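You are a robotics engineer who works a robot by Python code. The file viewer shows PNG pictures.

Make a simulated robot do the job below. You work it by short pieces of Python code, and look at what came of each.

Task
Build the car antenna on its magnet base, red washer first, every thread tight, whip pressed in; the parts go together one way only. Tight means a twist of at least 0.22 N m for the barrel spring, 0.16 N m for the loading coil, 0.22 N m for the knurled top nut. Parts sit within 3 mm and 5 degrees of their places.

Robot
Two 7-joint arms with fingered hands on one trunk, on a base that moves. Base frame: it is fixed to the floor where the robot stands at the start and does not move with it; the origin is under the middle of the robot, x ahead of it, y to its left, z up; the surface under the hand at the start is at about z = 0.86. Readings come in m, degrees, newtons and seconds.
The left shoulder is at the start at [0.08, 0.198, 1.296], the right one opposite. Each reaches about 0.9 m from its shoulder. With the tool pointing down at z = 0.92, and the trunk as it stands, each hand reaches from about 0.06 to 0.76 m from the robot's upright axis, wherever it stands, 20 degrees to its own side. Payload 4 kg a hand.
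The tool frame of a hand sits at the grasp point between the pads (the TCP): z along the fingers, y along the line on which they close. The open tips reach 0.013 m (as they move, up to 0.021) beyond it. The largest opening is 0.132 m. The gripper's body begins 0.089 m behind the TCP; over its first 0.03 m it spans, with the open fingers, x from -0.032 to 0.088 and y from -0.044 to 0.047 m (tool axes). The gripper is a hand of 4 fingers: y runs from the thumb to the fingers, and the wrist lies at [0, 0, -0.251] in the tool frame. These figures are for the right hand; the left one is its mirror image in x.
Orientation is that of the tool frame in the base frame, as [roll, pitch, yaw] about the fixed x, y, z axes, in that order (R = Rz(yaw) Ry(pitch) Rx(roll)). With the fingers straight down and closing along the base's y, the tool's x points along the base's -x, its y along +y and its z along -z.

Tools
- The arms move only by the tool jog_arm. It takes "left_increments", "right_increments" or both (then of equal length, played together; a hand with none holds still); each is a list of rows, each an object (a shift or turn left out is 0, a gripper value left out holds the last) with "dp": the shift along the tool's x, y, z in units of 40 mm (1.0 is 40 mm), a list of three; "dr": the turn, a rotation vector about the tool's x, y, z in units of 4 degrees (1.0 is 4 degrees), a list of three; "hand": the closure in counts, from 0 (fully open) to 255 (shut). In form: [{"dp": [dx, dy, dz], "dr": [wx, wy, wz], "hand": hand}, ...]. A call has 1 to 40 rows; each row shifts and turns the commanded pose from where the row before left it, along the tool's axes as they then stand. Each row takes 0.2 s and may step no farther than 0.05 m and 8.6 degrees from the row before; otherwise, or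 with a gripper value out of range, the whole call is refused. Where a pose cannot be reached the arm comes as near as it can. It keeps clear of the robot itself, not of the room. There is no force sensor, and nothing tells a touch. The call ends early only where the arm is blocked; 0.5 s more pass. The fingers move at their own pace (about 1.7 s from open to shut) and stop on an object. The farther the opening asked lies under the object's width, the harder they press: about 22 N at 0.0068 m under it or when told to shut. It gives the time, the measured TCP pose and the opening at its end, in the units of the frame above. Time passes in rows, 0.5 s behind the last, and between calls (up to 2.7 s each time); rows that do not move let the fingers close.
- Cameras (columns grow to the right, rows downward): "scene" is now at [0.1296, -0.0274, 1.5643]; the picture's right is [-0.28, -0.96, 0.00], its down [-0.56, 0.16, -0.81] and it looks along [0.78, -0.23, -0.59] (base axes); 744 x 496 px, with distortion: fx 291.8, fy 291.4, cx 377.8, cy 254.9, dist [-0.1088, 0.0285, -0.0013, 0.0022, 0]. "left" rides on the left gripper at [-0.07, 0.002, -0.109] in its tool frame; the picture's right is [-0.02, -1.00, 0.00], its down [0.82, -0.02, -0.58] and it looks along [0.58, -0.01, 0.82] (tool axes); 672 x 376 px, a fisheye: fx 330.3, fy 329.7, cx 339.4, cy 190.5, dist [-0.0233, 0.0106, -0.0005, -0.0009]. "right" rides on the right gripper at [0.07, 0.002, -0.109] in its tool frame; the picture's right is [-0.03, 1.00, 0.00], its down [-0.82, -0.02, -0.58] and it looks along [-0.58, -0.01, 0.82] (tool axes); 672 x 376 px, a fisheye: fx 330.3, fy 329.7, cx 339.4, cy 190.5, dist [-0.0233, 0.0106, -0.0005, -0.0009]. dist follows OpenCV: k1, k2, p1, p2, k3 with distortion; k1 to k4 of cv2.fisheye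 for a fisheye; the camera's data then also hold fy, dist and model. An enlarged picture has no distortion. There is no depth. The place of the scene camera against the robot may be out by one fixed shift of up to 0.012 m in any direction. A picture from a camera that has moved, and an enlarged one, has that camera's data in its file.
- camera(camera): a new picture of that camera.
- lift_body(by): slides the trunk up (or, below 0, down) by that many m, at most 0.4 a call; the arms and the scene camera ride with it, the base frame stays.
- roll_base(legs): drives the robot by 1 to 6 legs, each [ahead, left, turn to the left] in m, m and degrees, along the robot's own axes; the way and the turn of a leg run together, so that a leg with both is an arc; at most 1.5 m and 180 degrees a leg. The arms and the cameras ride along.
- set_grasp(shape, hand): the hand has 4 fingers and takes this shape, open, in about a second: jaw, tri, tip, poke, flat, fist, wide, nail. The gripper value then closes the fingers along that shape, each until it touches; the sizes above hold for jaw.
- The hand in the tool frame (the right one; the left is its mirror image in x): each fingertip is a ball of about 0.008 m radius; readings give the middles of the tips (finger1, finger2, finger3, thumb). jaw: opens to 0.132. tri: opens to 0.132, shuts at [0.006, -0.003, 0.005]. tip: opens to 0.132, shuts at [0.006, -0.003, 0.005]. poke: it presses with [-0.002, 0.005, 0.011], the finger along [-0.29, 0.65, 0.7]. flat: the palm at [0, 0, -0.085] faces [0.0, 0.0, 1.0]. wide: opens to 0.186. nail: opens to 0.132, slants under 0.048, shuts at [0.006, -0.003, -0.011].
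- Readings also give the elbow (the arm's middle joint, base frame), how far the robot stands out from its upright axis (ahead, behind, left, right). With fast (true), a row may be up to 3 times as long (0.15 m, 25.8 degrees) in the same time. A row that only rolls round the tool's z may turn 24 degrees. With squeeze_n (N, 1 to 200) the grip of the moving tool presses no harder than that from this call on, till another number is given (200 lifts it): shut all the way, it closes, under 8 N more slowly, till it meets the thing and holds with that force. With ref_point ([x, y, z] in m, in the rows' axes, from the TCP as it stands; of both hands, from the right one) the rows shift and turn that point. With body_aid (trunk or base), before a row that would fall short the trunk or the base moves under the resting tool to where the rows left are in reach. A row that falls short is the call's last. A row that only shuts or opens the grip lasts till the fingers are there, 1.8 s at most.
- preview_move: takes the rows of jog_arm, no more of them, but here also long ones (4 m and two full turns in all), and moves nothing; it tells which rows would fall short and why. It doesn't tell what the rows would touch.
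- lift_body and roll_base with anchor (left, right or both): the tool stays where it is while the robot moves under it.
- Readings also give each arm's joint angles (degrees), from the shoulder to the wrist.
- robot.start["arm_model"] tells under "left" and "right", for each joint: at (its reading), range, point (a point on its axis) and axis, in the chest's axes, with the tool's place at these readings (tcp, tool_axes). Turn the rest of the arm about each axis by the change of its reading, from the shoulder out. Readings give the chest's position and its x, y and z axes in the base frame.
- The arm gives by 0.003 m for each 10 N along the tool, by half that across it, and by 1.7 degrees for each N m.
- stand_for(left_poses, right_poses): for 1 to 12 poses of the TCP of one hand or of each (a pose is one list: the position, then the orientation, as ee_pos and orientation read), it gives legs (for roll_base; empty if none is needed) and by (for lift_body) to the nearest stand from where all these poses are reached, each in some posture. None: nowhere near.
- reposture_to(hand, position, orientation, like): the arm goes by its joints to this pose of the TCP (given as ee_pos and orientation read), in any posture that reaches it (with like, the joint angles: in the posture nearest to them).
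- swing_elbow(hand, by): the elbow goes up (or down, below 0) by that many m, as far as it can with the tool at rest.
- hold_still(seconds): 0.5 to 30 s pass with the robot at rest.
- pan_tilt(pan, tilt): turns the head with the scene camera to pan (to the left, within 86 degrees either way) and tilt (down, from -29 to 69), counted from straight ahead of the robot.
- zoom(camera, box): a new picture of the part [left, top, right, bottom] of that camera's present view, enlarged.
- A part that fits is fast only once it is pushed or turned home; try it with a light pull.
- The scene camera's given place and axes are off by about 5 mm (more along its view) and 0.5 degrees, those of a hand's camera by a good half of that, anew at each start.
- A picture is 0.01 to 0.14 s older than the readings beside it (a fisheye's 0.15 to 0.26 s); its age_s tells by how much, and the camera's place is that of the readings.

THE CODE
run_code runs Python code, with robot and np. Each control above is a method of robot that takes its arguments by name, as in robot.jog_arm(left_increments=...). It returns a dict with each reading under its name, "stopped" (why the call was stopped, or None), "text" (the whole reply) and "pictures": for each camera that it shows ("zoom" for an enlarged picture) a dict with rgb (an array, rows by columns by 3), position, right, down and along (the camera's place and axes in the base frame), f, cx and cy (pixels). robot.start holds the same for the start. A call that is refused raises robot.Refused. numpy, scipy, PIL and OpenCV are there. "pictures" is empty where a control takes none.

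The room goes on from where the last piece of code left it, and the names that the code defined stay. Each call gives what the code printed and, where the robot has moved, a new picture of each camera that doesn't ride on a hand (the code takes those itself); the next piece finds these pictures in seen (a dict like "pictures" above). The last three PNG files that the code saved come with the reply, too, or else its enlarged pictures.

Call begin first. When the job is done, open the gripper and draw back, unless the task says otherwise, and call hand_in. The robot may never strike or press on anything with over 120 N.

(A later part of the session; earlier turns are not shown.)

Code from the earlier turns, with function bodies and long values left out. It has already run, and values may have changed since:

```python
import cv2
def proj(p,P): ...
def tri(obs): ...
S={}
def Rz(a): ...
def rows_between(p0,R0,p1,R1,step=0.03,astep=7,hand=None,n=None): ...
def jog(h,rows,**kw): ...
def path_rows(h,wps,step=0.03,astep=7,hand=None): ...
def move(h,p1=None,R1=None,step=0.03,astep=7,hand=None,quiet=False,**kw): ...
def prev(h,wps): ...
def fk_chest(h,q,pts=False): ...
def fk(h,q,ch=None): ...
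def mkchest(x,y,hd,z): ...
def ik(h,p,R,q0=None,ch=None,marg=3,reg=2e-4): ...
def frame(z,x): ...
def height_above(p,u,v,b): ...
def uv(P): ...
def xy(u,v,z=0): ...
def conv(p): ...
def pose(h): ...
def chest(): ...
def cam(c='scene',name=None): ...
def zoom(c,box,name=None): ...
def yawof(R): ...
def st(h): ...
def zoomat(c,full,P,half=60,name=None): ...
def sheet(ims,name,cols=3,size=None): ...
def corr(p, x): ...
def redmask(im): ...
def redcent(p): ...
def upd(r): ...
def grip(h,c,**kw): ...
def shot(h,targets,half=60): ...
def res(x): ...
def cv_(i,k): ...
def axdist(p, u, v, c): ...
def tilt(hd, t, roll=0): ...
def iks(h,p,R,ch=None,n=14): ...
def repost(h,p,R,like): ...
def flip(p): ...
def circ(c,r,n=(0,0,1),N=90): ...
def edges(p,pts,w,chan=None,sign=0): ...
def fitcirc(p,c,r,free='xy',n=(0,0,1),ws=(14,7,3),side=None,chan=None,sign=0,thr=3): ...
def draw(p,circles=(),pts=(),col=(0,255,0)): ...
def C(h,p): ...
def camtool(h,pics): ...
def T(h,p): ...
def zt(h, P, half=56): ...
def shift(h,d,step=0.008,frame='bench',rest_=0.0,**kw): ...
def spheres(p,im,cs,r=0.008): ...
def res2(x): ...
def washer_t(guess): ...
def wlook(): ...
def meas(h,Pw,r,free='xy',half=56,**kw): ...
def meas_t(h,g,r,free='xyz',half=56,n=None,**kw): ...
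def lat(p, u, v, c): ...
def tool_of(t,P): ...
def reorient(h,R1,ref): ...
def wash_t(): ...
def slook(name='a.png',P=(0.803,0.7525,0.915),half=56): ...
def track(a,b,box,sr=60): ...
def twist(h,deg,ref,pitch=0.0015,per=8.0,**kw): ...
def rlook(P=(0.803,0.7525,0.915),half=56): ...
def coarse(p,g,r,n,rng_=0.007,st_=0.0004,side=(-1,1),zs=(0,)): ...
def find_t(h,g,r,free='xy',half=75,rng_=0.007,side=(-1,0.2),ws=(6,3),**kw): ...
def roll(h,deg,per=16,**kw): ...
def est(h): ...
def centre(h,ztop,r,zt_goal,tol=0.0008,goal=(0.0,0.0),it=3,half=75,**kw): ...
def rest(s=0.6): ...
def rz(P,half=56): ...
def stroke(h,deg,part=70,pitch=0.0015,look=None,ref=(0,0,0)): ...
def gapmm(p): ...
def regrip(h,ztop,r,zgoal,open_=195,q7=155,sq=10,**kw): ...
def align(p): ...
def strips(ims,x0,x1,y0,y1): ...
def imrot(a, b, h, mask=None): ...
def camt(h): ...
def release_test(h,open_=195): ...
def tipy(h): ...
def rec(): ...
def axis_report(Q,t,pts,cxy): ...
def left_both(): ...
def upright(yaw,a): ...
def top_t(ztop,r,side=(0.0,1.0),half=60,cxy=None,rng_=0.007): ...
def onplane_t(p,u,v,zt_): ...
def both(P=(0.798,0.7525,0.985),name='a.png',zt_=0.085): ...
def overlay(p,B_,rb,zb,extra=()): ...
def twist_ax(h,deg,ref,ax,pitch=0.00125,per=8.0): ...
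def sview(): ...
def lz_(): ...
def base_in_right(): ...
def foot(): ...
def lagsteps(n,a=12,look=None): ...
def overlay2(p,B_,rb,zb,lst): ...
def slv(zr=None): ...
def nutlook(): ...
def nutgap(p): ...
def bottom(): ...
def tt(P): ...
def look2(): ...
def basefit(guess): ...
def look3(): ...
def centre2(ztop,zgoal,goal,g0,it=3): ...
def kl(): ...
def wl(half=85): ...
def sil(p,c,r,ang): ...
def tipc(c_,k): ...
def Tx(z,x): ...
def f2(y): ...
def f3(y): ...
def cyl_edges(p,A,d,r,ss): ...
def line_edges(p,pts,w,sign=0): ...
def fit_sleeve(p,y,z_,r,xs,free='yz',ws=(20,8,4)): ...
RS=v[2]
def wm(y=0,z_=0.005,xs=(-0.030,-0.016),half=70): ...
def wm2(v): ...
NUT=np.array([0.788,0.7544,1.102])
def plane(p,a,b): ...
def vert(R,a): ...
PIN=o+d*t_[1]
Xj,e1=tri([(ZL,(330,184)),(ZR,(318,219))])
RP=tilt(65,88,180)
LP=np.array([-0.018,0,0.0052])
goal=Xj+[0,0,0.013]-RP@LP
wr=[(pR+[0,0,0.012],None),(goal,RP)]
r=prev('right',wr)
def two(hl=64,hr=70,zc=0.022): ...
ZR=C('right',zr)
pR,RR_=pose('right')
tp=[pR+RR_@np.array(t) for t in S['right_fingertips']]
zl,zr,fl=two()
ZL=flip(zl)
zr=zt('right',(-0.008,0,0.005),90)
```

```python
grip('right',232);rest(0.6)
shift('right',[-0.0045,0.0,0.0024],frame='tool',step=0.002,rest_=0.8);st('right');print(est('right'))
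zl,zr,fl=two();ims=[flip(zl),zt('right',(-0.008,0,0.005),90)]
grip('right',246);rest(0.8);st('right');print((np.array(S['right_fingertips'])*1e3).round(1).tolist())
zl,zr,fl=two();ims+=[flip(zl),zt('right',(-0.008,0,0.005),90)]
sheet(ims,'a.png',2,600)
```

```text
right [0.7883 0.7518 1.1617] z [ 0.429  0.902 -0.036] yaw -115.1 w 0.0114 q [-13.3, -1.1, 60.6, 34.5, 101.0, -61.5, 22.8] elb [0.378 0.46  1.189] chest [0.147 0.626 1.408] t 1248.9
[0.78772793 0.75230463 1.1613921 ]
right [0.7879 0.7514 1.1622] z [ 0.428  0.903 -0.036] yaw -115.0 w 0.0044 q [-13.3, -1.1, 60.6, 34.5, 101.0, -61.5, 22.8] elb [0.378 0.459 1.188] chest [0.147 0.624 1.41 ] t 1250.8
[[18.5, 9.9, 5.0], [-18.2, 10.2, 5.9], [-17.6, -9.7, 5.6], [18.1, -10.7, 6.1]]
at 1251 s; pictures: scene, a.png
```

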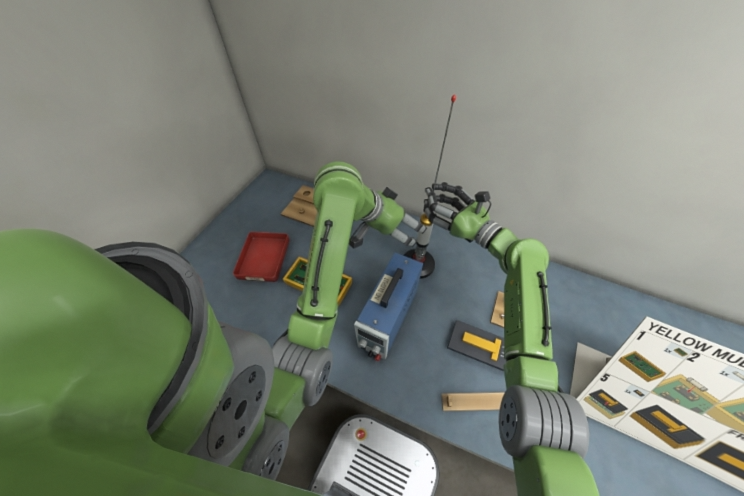

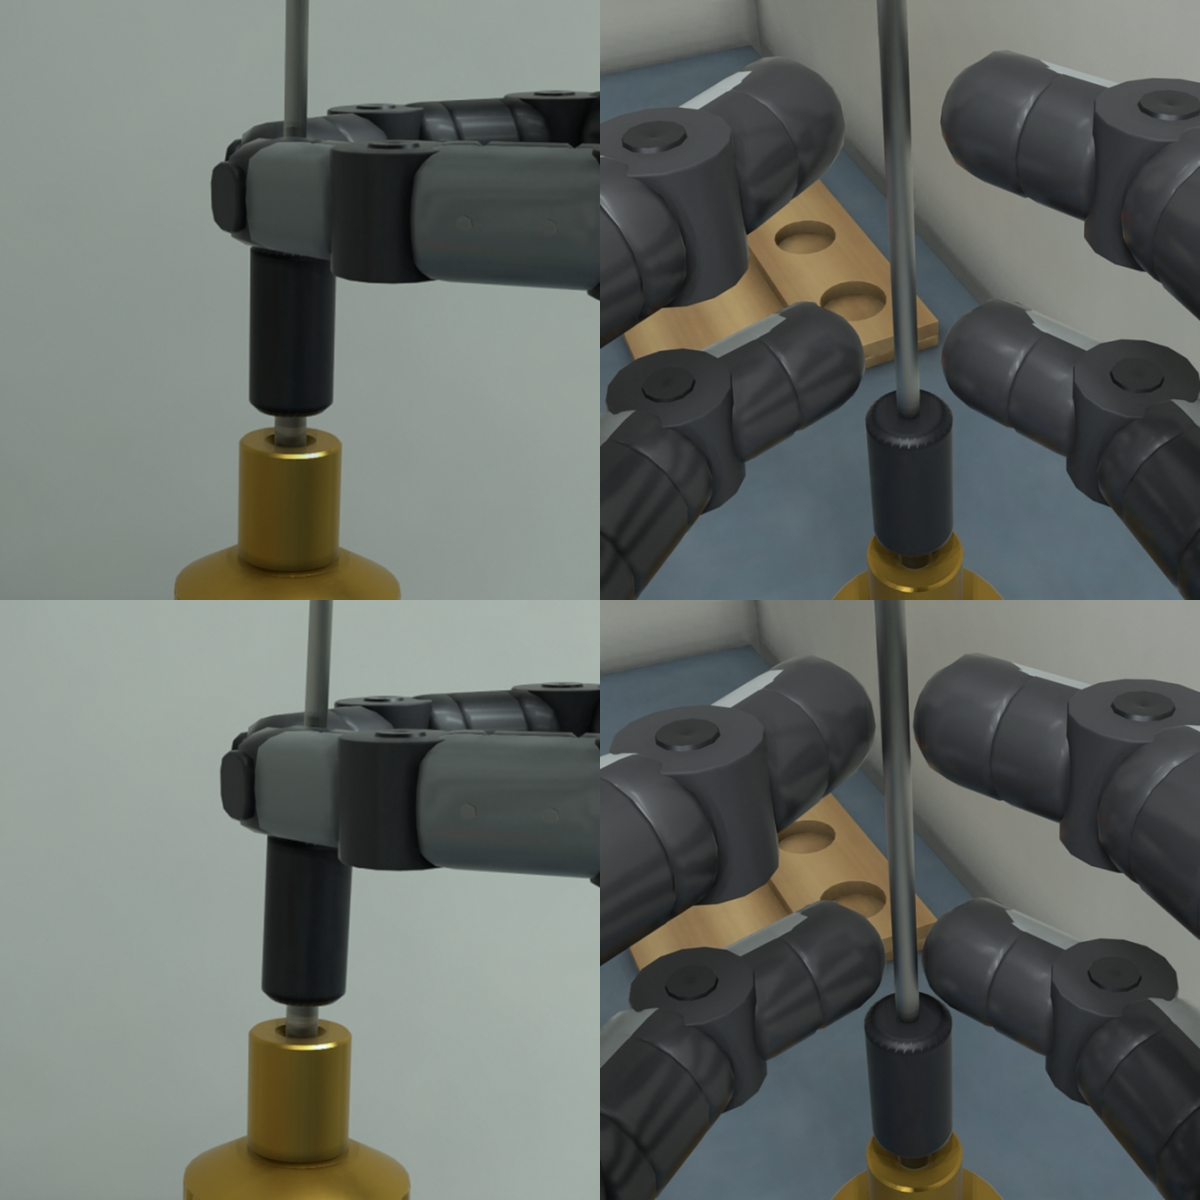

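```python
shift('right',[0,0,-0.0011],frame='tool',rest_=0.5)
ims=[]
for dz in (0.003,0.003):
    shift('right',[0,0,-dz],step=0.001,rest_=0.6);st('right');print(est('right'),(np.array(S['right_fingertips'])*1e3).round(1).tolist())
    zl,zr,fl=two();ims+=[flip(zl),zt('right',(-0.012,0,0.005),90)]
sheet(ims,'a.png',2,600)
```

```text
right [0.7868 0.7508 1.1575] z [ 0.428  0.903 -0.036] yaw -115.0 w 0.0043 q [-13.2, -1.2, 60.1, 34.6, 101.4, -61.7, 22.2] elb [0.376 0.453 1.186] chest [0.147 0.624 1.41 ] t 1253.3
[0.7861616  0.75021863 1.15758481] [[18.5, 9.9, 5.0], [-18.6, 10.8, 4.8], [-17.6, -9.7, 5.6], [18.1, -10.7, 6.1]]
right [0.7873 0.7518 1.1571] z [ 0.426  0.904 -0.034] yaw -114.8 w 0.004 q [-13.3, -0.9, 59.7, 34.5, 101.6, -61.4, 21.8] elb [0.377 0.459 1.183] chest [0.147 0.624 1.408] t 1254.9
[0.78690183 0.75152233 1.15604398] [[18.5, 9.9, 5.0], [-18.0, 11.9, 6.1], [-17.6, -11.9, 5.5], [18.1, -10.7, 6.1]]
at 1255 s; pictures: scene, a.png
```

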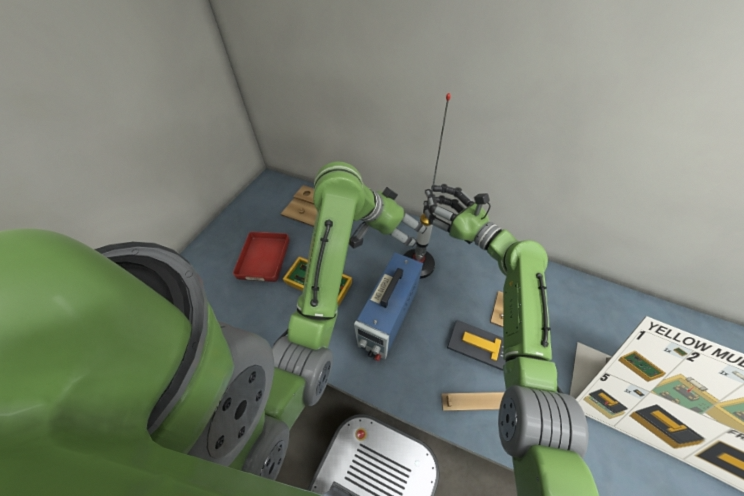

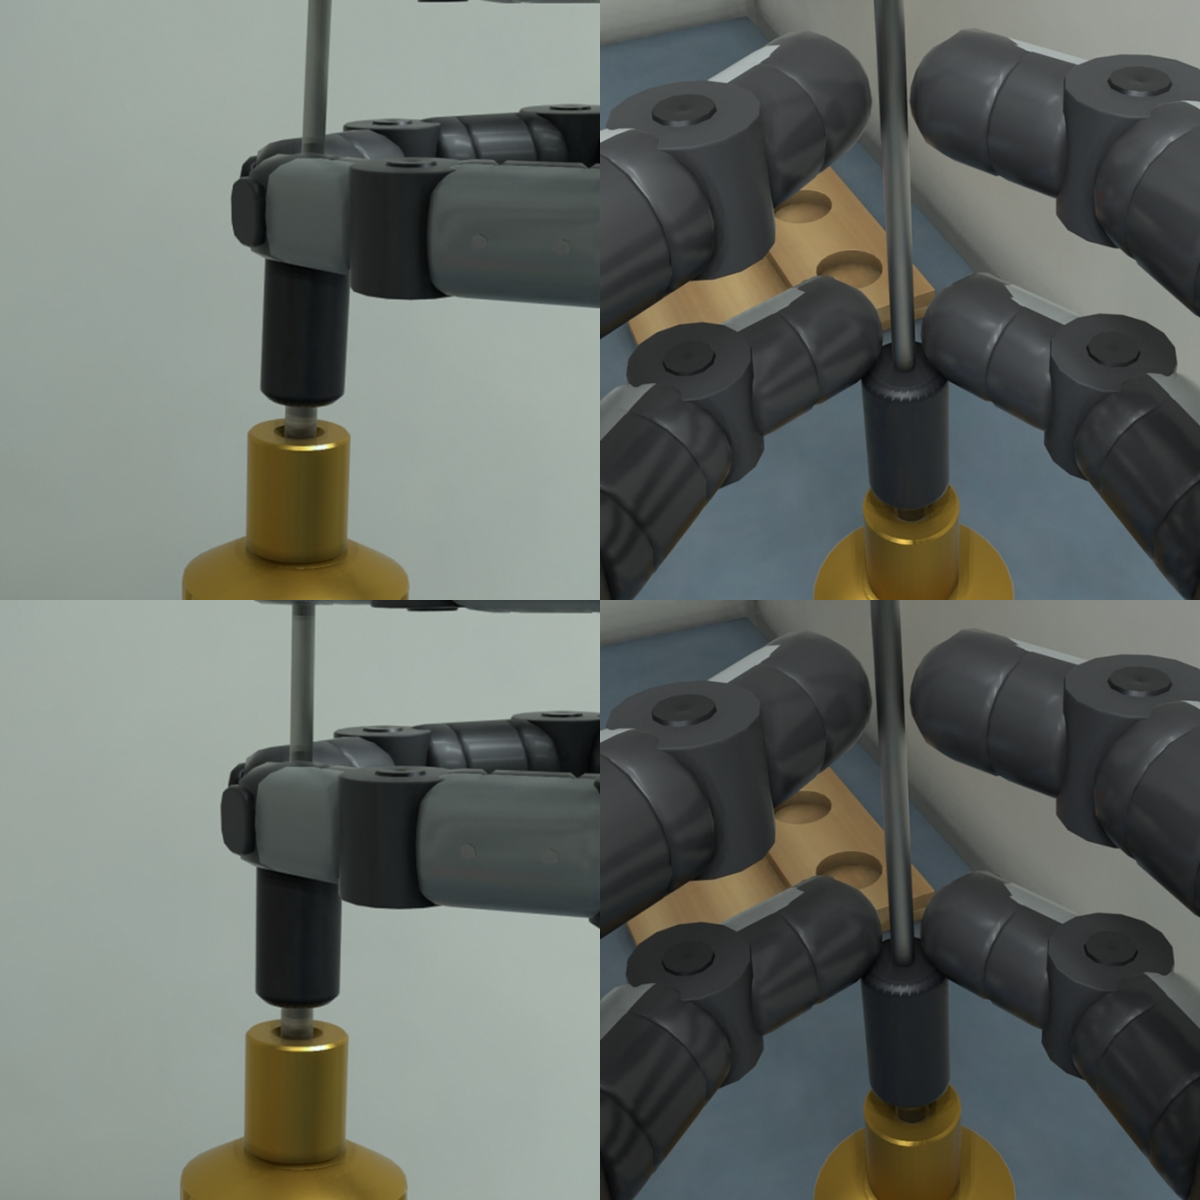

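```python
shift('right',[0.004,0,0.001],frame='tool',step=0.002,rest_=0.6)
grip('right',255,squeeze_n=200);rest(0.8);st('right');print(est('right'),(np.array(S['right_fingertips'])*1e3).round(1).tolist())
zl,zr,fl=two();ims=[flip(zl),zt('right',(-0.012,0,0.005),90)]
sheet(ims,'a.png',2)
```

```text
right [0.7865 0.7541 1.1599] z [ 0.429  0.902 -0.034] yaw -115.1 w 0.0 q [-13.4, -0.8, 60.0, 34.5, 101.3, -61.4, 22.3] elb [0.376 0.46  1.184] chest [0.148 0.625 1.408] t 1258.5
[0.78774949 0.75359122 1.15878037] [[18.0, 4.6, 3.4], [-18.0, 4.9, 3.6], [-18.2, -3.7, 3.4], [18.6, -4.4, 4.1]]
at 1258 s; pictures: scene, a.png
```

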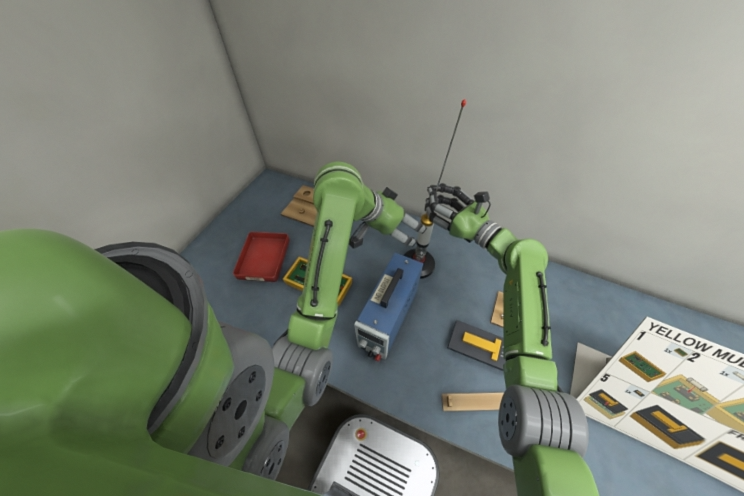

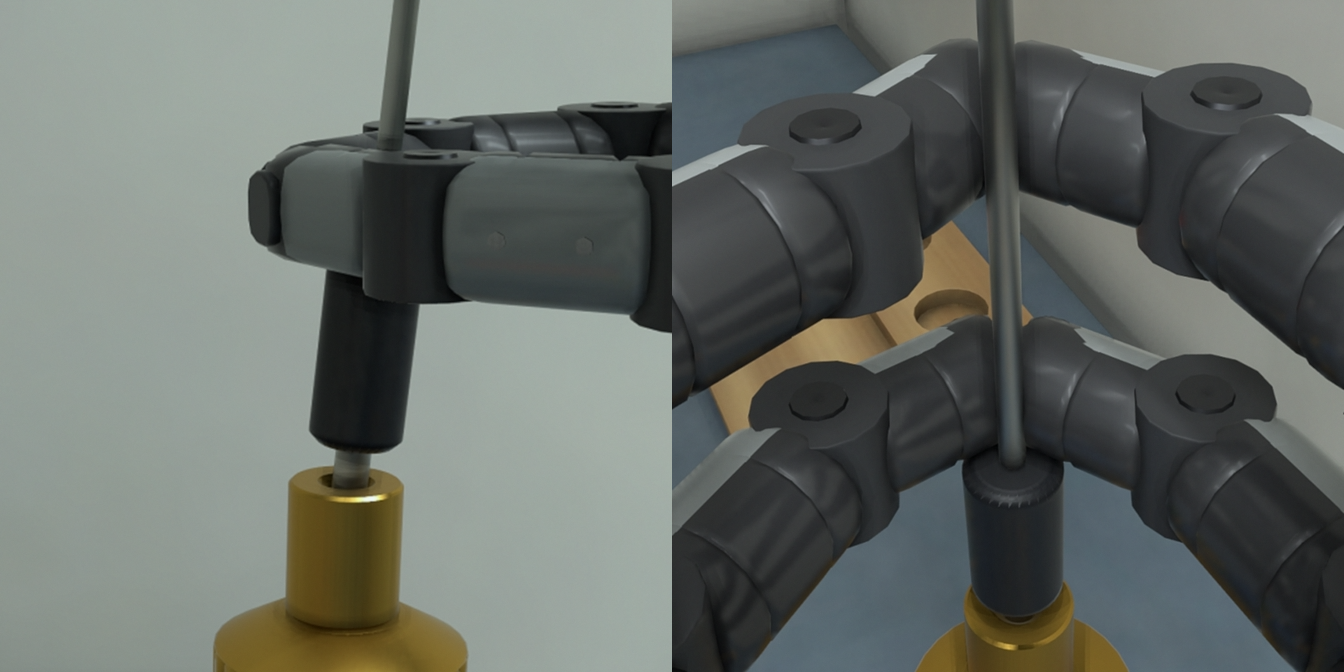

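```python
grip('right',228);rest(0.6)
shift('right',[0.0015,0,-0.0025],frame='tool',step=0.002,rest_=0.8);st('right');print(est('right'))
def wm3(y=0,z_=0.005,xs=(-0.047,-0.034)):
    z=zt('right',(-0.03,0,0.005),66);p=T('right',z)
    v,e_,n_=fit_sleeve(p,y,z_,RS,np.linspace(*xs,30),'yz',ws=(12,6,4));print('sleeve y,z',(v[:2]*1e3).round(2),e_,n_)
    im=draw(p,pts=list(np.array(S['right_fingertips'])))
    for P in cyl_edges(p,(0,v[0],v[1]),(1,0,0),RS,np.linspace(*xs,12)):
        for u_,v_ in proj(p,P): cv2.circle(im,(int(round(u_)),int(round(v_))),1,(0,255,0),-1)
    return v,im,p,z
v,im,p,zr=wm3()
fl=camt('left');zl=C('left',zoomat('left',C('left',fl),NUT+[0,0,0.022],64))
sheet([flip(zl),im],'a.png',2)
```

```text
right [0.7857 0.7495 1.1618] z [ 0.431  0.902 -0.038] yaw -115.2 w 0.0149 q [-13.2, -1.3, 60.6, 34.8, 101.0, -61.7, 22.8] elb [0.377 0.457 1.188] chest [0.147 0.625 1.409] t 1261.6
[0.7863128  0.75098016 1.16195286]
sleeve y,z [0.59 7.31] 0.01 60
at 1262 s; pictures: scene, a.png
```

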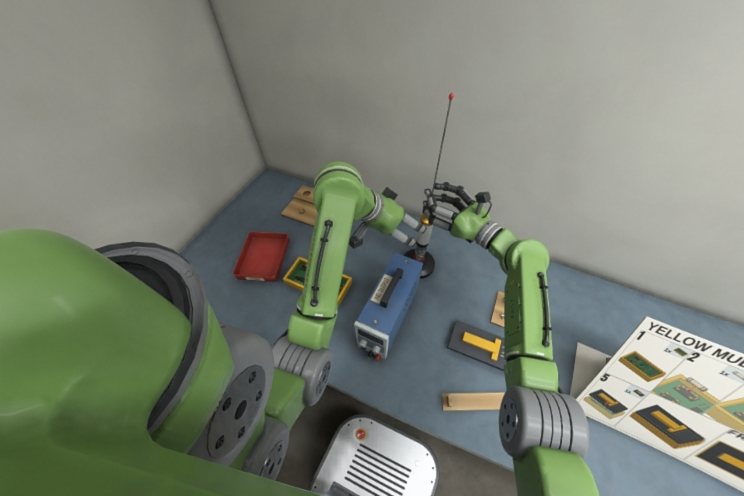

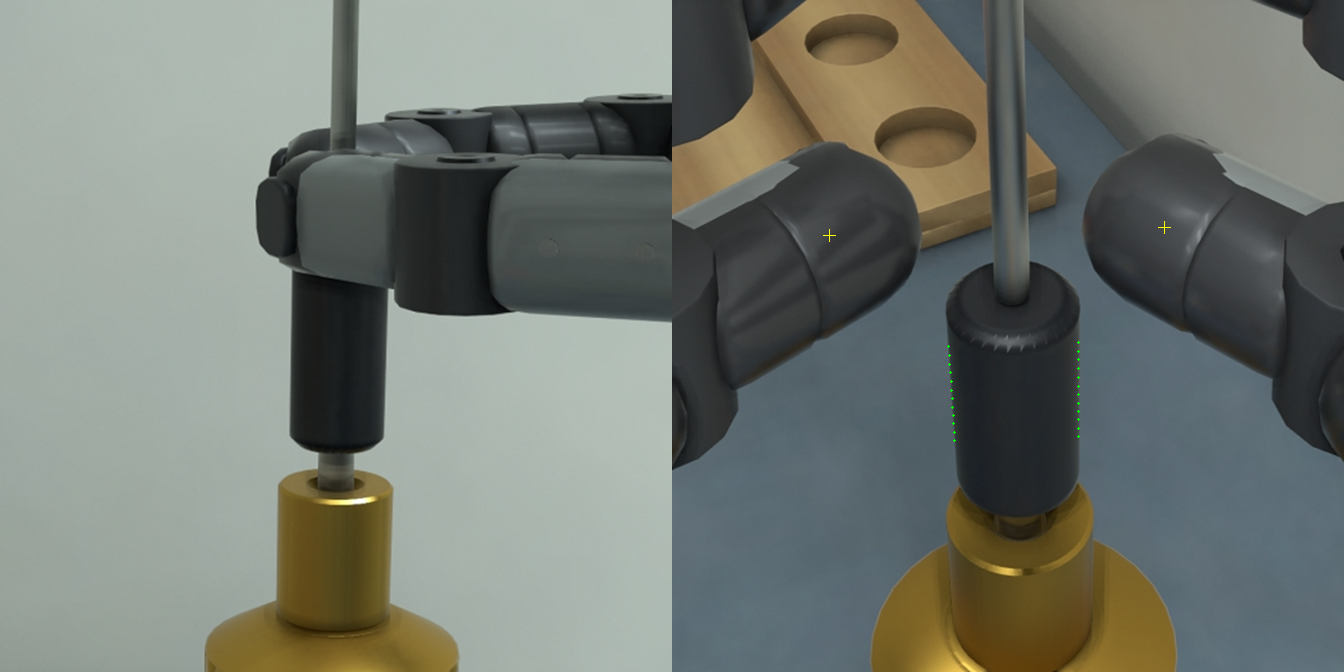

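```python
shift('right',[0.001,0.0007,-0.0008],frame='tool',rest_=0.6)
grip('right',255,squeeze_n=6);rest(1.0);st('right');print(est('right'),(np.array(S['right_fingertips'])*1e3).round(1).tolist())
zl,zr,fl=two();ims=[flip(zl),zt('right',(-0.012,0,0.005),90)]
sheet(ims,'a.png',2)
```

```text
right [0.7876 0.7491 1.1629] z [ 0.429  0.902 -0.036] yaw -115.1 w 0.0003 q [-12.9, -1.2, 60.6, 34.8, 101.1, -62.1, 23.1] elb [0.378 0.456 1.184] chest [0.147 0.625 1.409] t 1264.9
[0.78746017 0.74936445 1.16292308] [[18.0, 8.6, 5.3], [-18.4, 7.3, 4.1], [-17.7, -7.3, 5.0], [18.4, -7.9, 5.5]]
at 1265 s; pictures: scene, a.png
```

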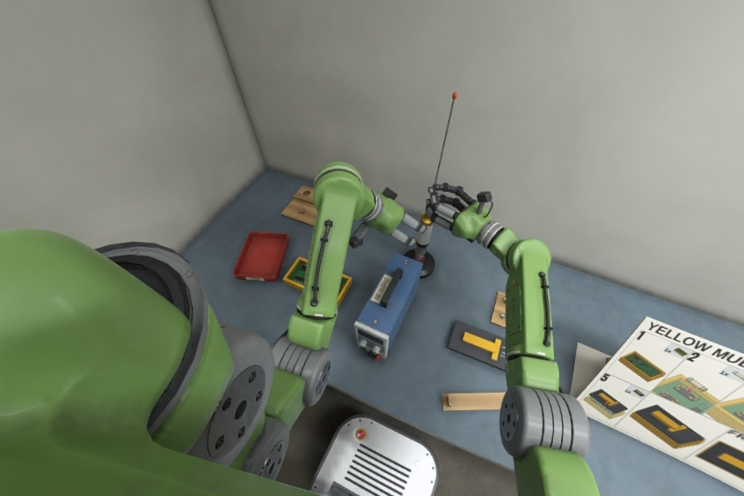

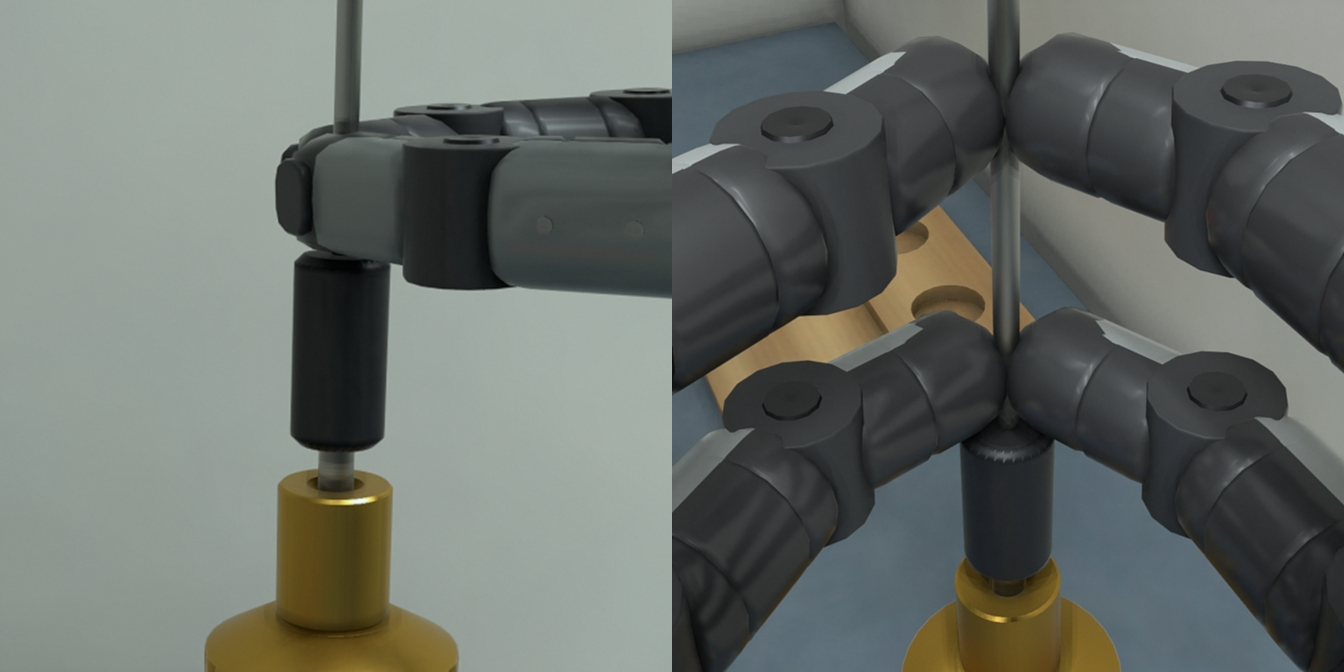

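```python
ims=[]
for dz in (0.005,0.004):
    shift('right',[0,0,-dz],step=0.0012,rest_=0.6);st('right');print(est('right'),(np.array(S['right_fingertips'])*1e3).round(1).tolist())
    zl,zr,fl=two();ims+=[flip(zl),zt('right',(-0.012,0,0.005),90)]
sheet(ims,'a.png',2,600)
```

```text
right [0.7884 0.7486 1.1626] z [ 0.429  0.903 -0.031] yaw -115.0 w 0.0003 q [-12.9, -0.9, 60.0, 34.8, 101.6, -61.9, 22.4] elb [0.375 0.46  1.186] chest [0.147 0.624 1.409] t 1266.7
[0.78847848 0.74834649 1.16219605] [[18.0, 8.6, 5.3], [-18.4, 7.3, 4.1], [-17.8, -7.2, 4.8], [18.9, -6.8, 5.0]]
right [0.7874 0.7485 1.1594] z [ 0.431  0.902 -0.028] yaw -115.0 w 0.0003 q [-12.9, -0.8, 59.5, 34.8, 102.0, -61.9, 21.8] elb [0.377 0.457 1.185] chest [0.147 0.624 1.409] t 1268.6
[0.78754708 0.74842722 1.15930709] [[18.0, 8.6, 5.3], [-18.4, 7.3, 4.1], [-17.8, -7.2, 4.8], [18.9, -6.8, 5.0]]
at 1269 s; pictures: scene, a.png
```

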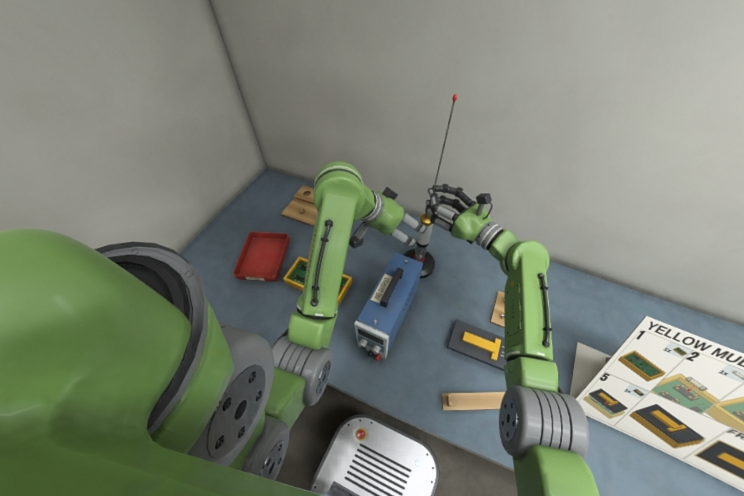

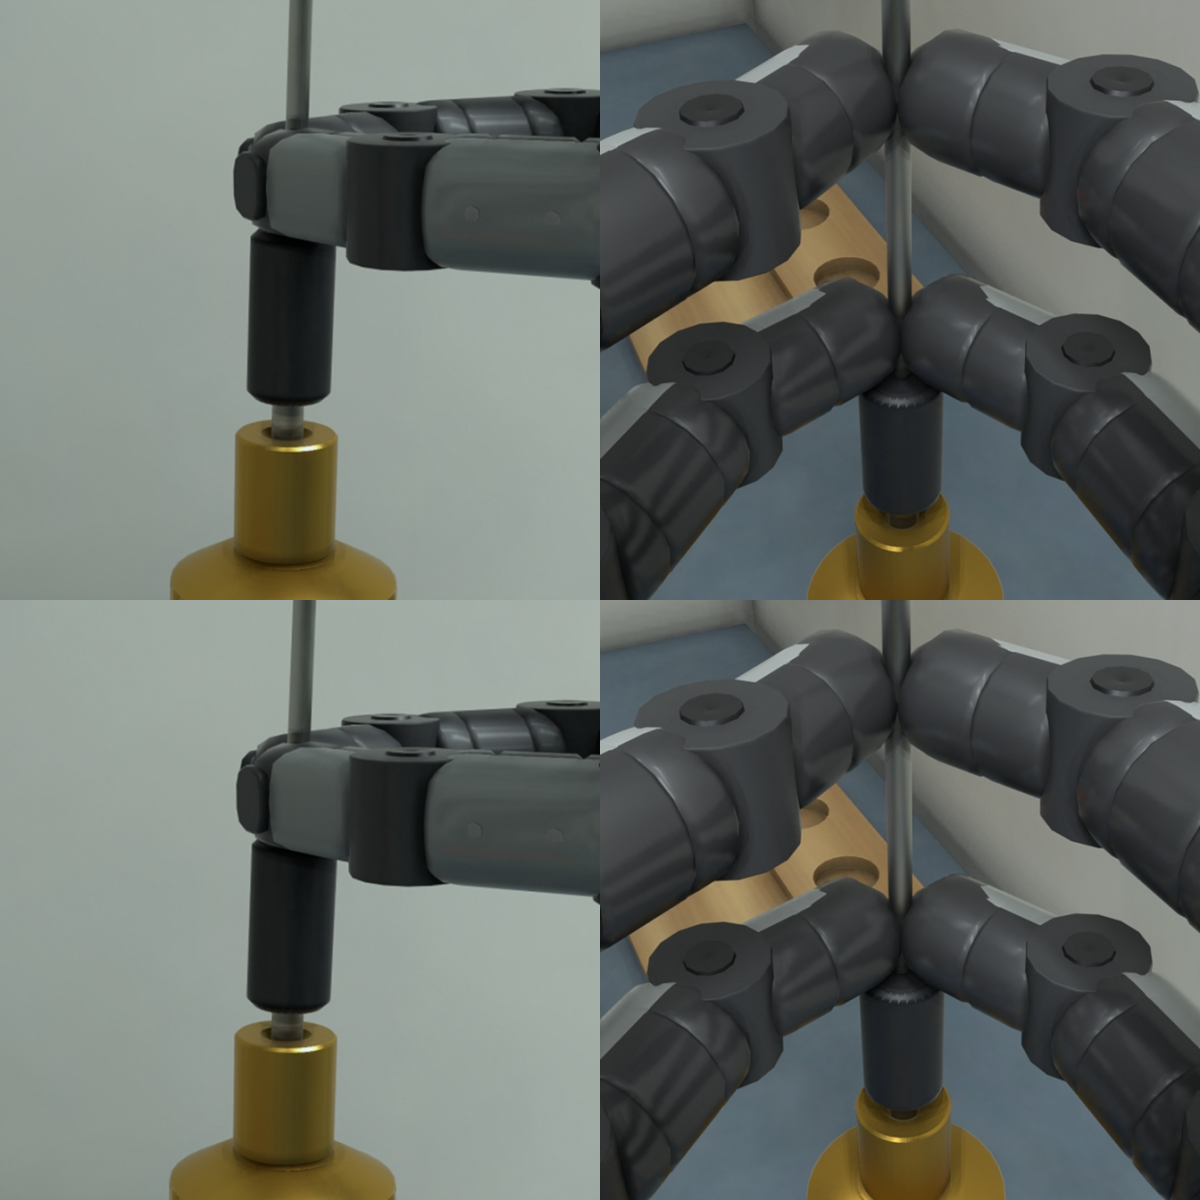

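```python
ims=[];cmd=1.1629-0.009
for dz in (0.003,0.003):
    shift('right',[0,0,-dz],step=0.001,rest_=0.6);cmd-=dz;st('right');print(est('right'),'give %.1f mm'%((est('right')[2]-cmd)*1e3),(np.array(S['right_fingertips'])*1e3).round(1).tolist())
    zl,zr,fl=two();ims+=[flip(zl),zt('right',(-0.012,0,0.005),90)]
    if est('right')[2]-cmd>0.009: break
sheet(ims,'a.png',2,600)
```

```text
right [0.7881 0.7485 1.1582] z [ 0.428  0.903 -0.028] yaw -114.8 w 0.0003 q [-12.9, -0.5, 59.0, 34.7, 102.3, -61.8, 21.3] elb [0.379 0.457 1.183] chest [0.146 0.623 1.409] t 1269.9
[0.78798484 0.74819716 1.15802428] give 7.1 mm [[18.0, 8.6, 5.3], [-18.4, 7.3, 4.1], [-17.8, -7.2, 4.8], [18.9, -6.8, 5.0]]
right [0.7887 0.7489 1.1547] z [ 0.426  0.904 -0.026] yaw -114.7 w 0.0003 q [-12.9, -0.1, 58.3, 34.5, 102.6, -61.8, 20.6] elb [0.379 0.459 1.182] chest [0.146 0.623 1.409] t 1271.3
[0.78853799 0.74845583 1.15438399] give 6.5 mm [[18.0, 8.6, 5.3], [-18.4, 7.3, 4.1], [-17.8, -7.2, 4.8], [18.9, -6.8, 5.0]]
at 1271 s; pictures: scene, a.png
```

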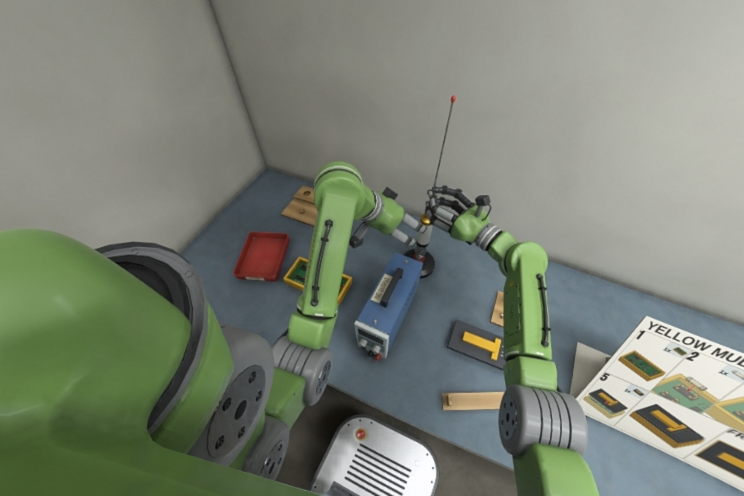

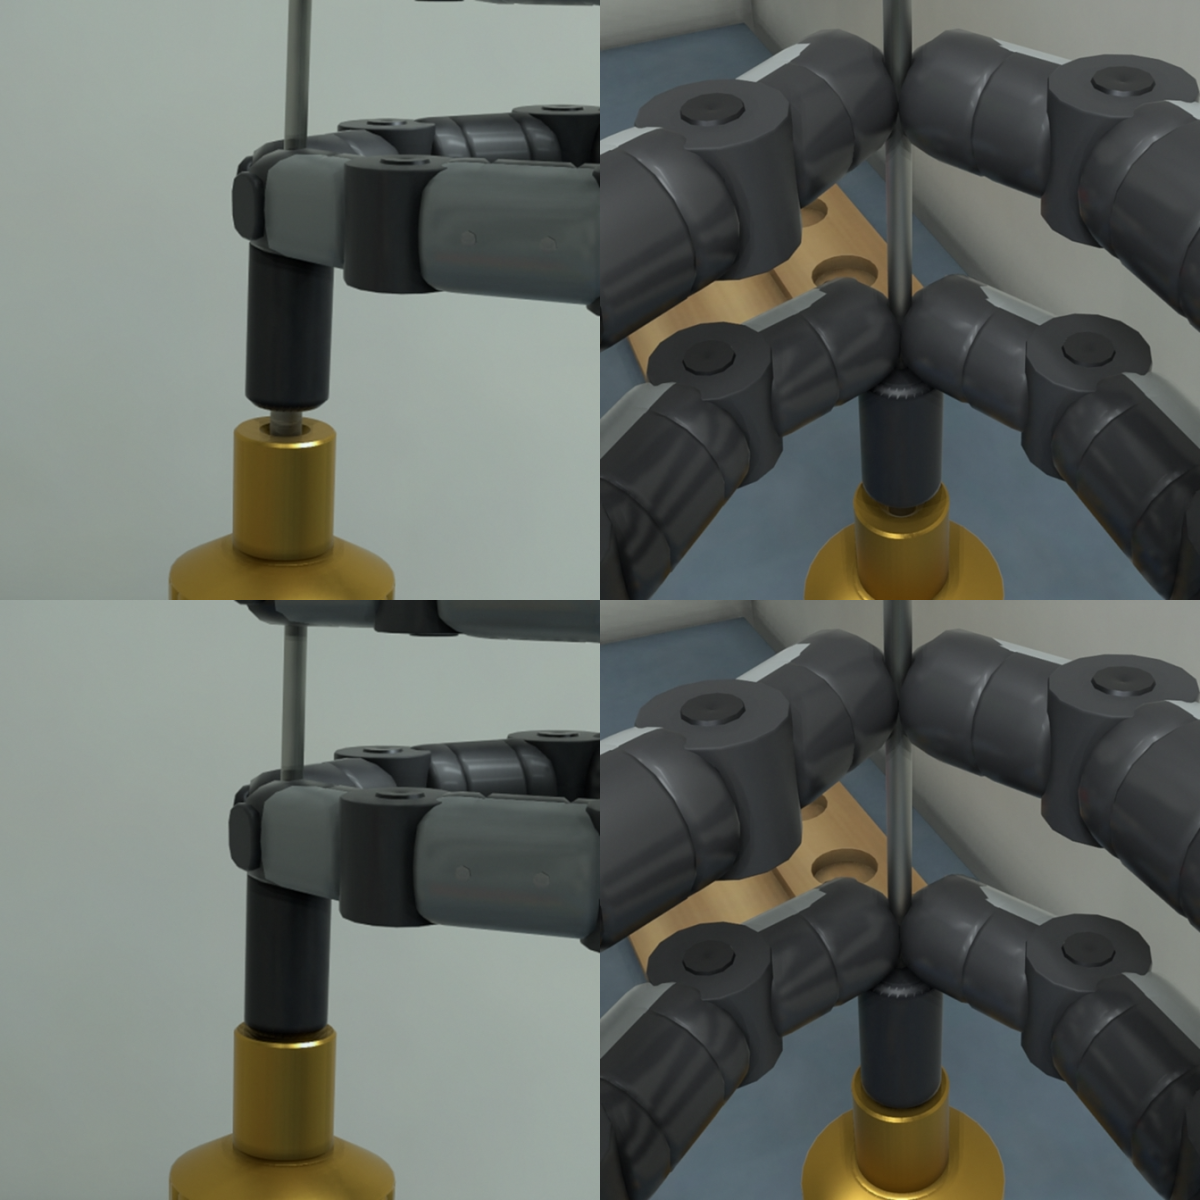

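```python
def seat():
    fl=camt('left');return flip(zoomat('left',C('left',fl),NUT+[0,0,0.004],56))
ims=[]
shift('right',[0,0,-0.0015],step=0.0008,rest_=0.6);cmd-=0.0015;print(est('right'),'give %.1f mm'%((est('right')[2]-cmd)*1e3));ims.append(seat())
shift('right',[0,0,0.009],step=0.0015,rest_=0.6);cmd+=0.009;print(est('right'),'give %.1f mm'%((est('right')[2]-cmd)*1e3));ims.append(seat())
shift('right',[0,0,0.004],step=0.001,rest_=0.6);cmd+=0.004;print(est('right'),'give %.1f mm'%((est('right')[2]-cmd)*1e3));ims.append(seat())
print((np.array(S['right_fingertips'])*1e3).round(1).tolist())
sheet(ims,'a.png',3,490)
```

```text
[0.78822486 0.74829769 1.15357401] give 7.2 mm
[0.7876307  0.74840112 1.15638139] give 1.0 mm
[0.78655798 0.74826205 1.15622186] give -3.2 mm
[[18.0, 8.6, 5.3], [-18.4, 7.3, 4.1], [-17.6, -6.7, 4.7], [17.6, -6.4, 4.7]]
at 1277 s; pictures: scene, a.png
```

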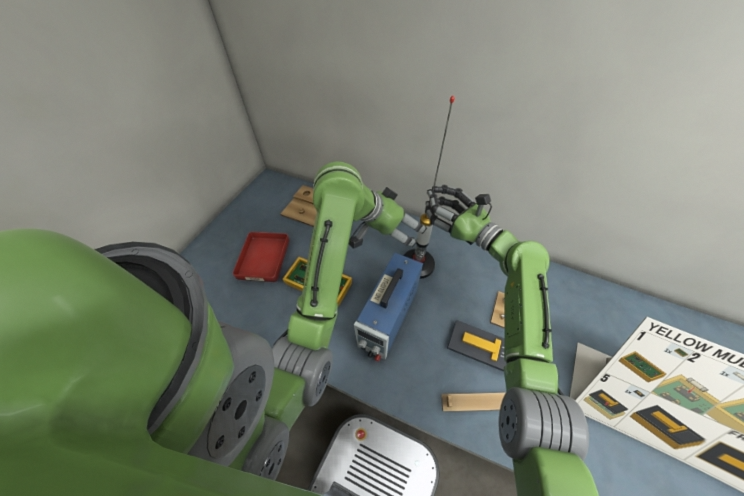

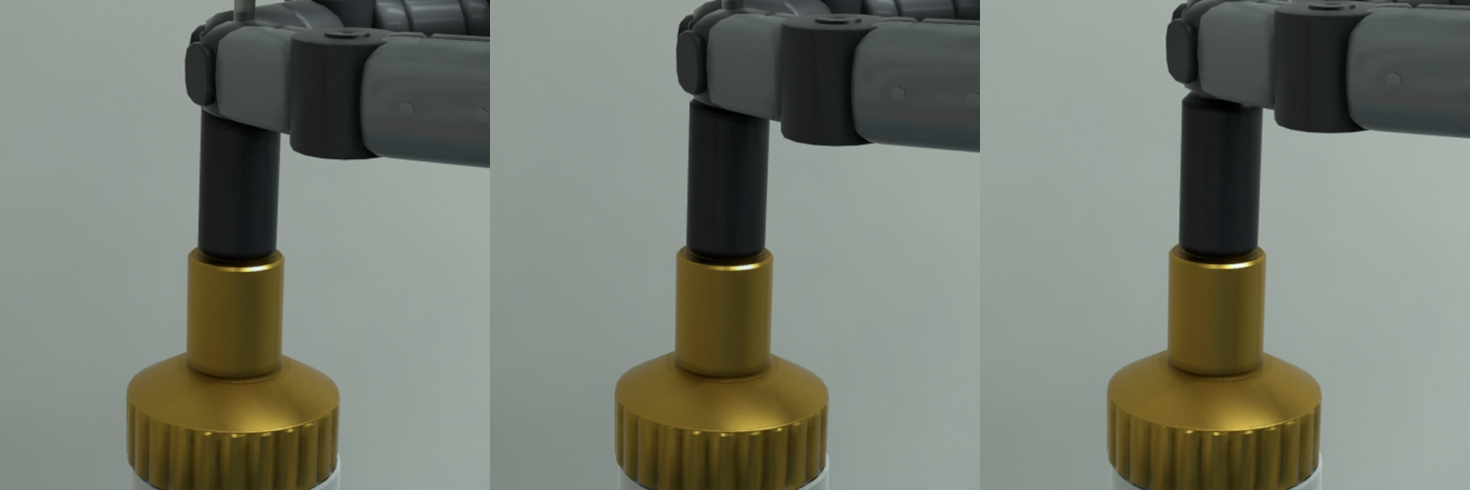

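```python
shift('right',[0,0,-0.0025],step=0.001,rest_=0.5)
grip('right',170);rest(0.7)
shift('right',[0,0,-0.06],frame='tool',step=0.008,rest_=0.7);st('right')
a=seat();fl=camt('left')
zr=zt('right',pose('right')[1].T@(NUT+[0,0,0.005]-pose('right')[0]),56)
sheet([a,zr],'a.png',2);sheet([flip(fl)],'b.png',1,600)
```

```text
right [0.7606 0.6923 1.1593] z [ 0.42   0.907 -0.038] yaw -114.6 w 0.0432 q [-6.3, -11.1, 65.5, 40.6, 104.3, -70.6, 26.0] elb [0.346 0.435 1.179] chest [0.147 0.624 1.412] t 1284.0
at 1284 s; pictures: scene, a.png, b.png
```

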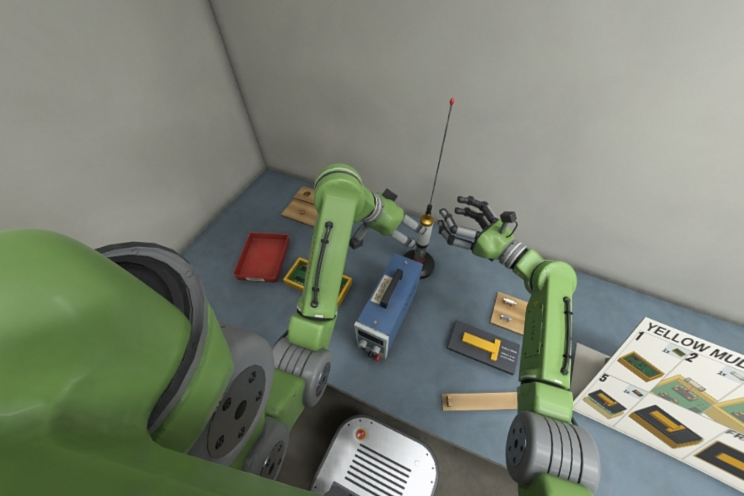

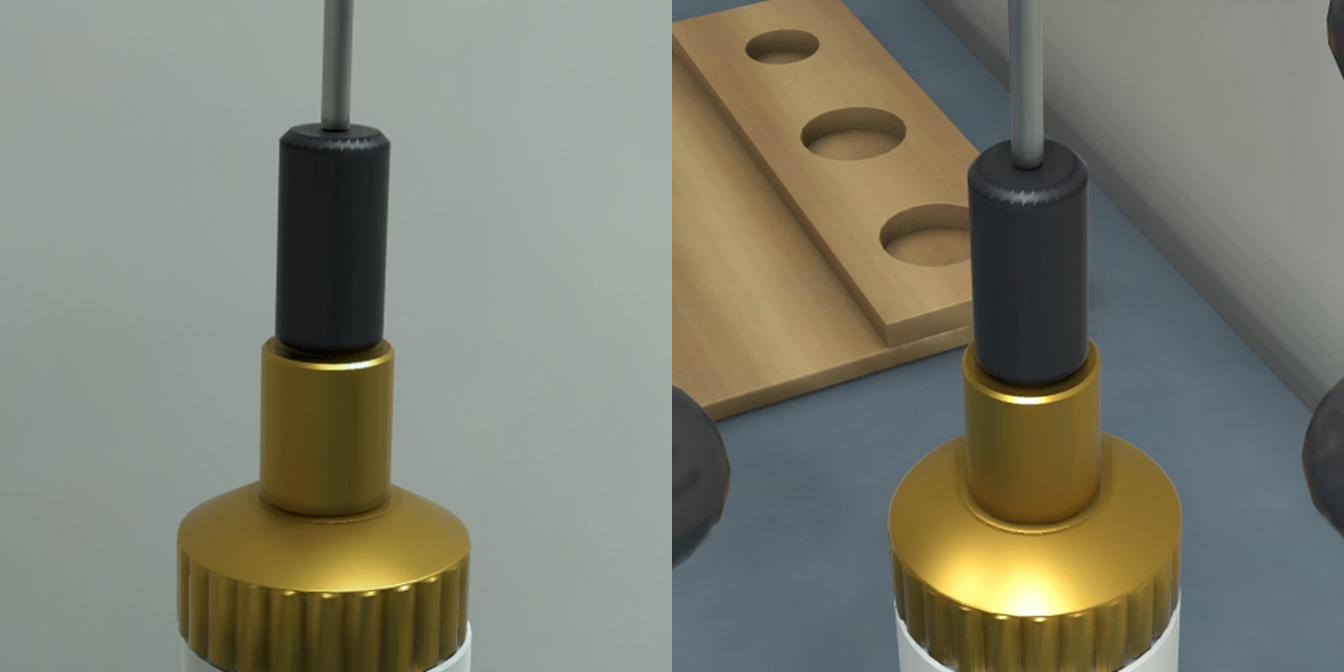

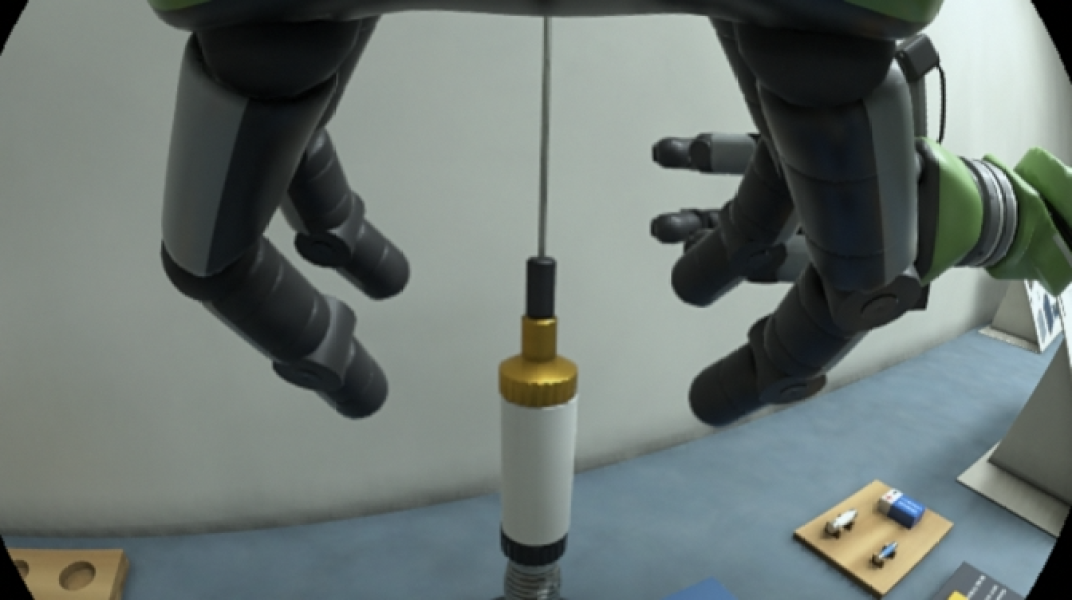

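```python
Pl=NUT-0.10*Rz(-30)@np.array([1.,0,0])+[0,0,0.008]
r=prev('left',[(Pl,tilt(-30,54,180))])
if 'every row is in reach' in r['text']:
    move('left',Pl,tilt(-30,54,180),step=0.008,astep=3);rest(0.8)
fl=camt('left');print('camera at',C('left',fl)['position'])
a=flip(zoomat('left',C('left',fl),NUT+[0,0,-0.008],56))
b=flip(zoomat('left',C('left',fl),NUT+[0,0,-0.03],150))
sheet([a,b],'a.png',2)
```

```text
every row is in reach
left fingertips at the last pose, as now bent (base frame): [[1.004, 0.196, 1.092], [1.011, 0.176, 1.121], [1.095, 0.21, 1.121], [1.087, 0.23, 1.092]]
left [0.701  0.8074 1.1084] z [ 0.7   -0.41  -0.585] yaw 149.8 w 0.0745 q [17.7, -20.1, 41.6, 103.5, 67.7, -100.1, -96.2] elb [0.261 0.831 1.109] chest [0.147 0.624 1.411] t 1285.8
camera at [0.59048877 0.87276402 1.11733657]
at 1287 s; pictures: scene, a.png
```

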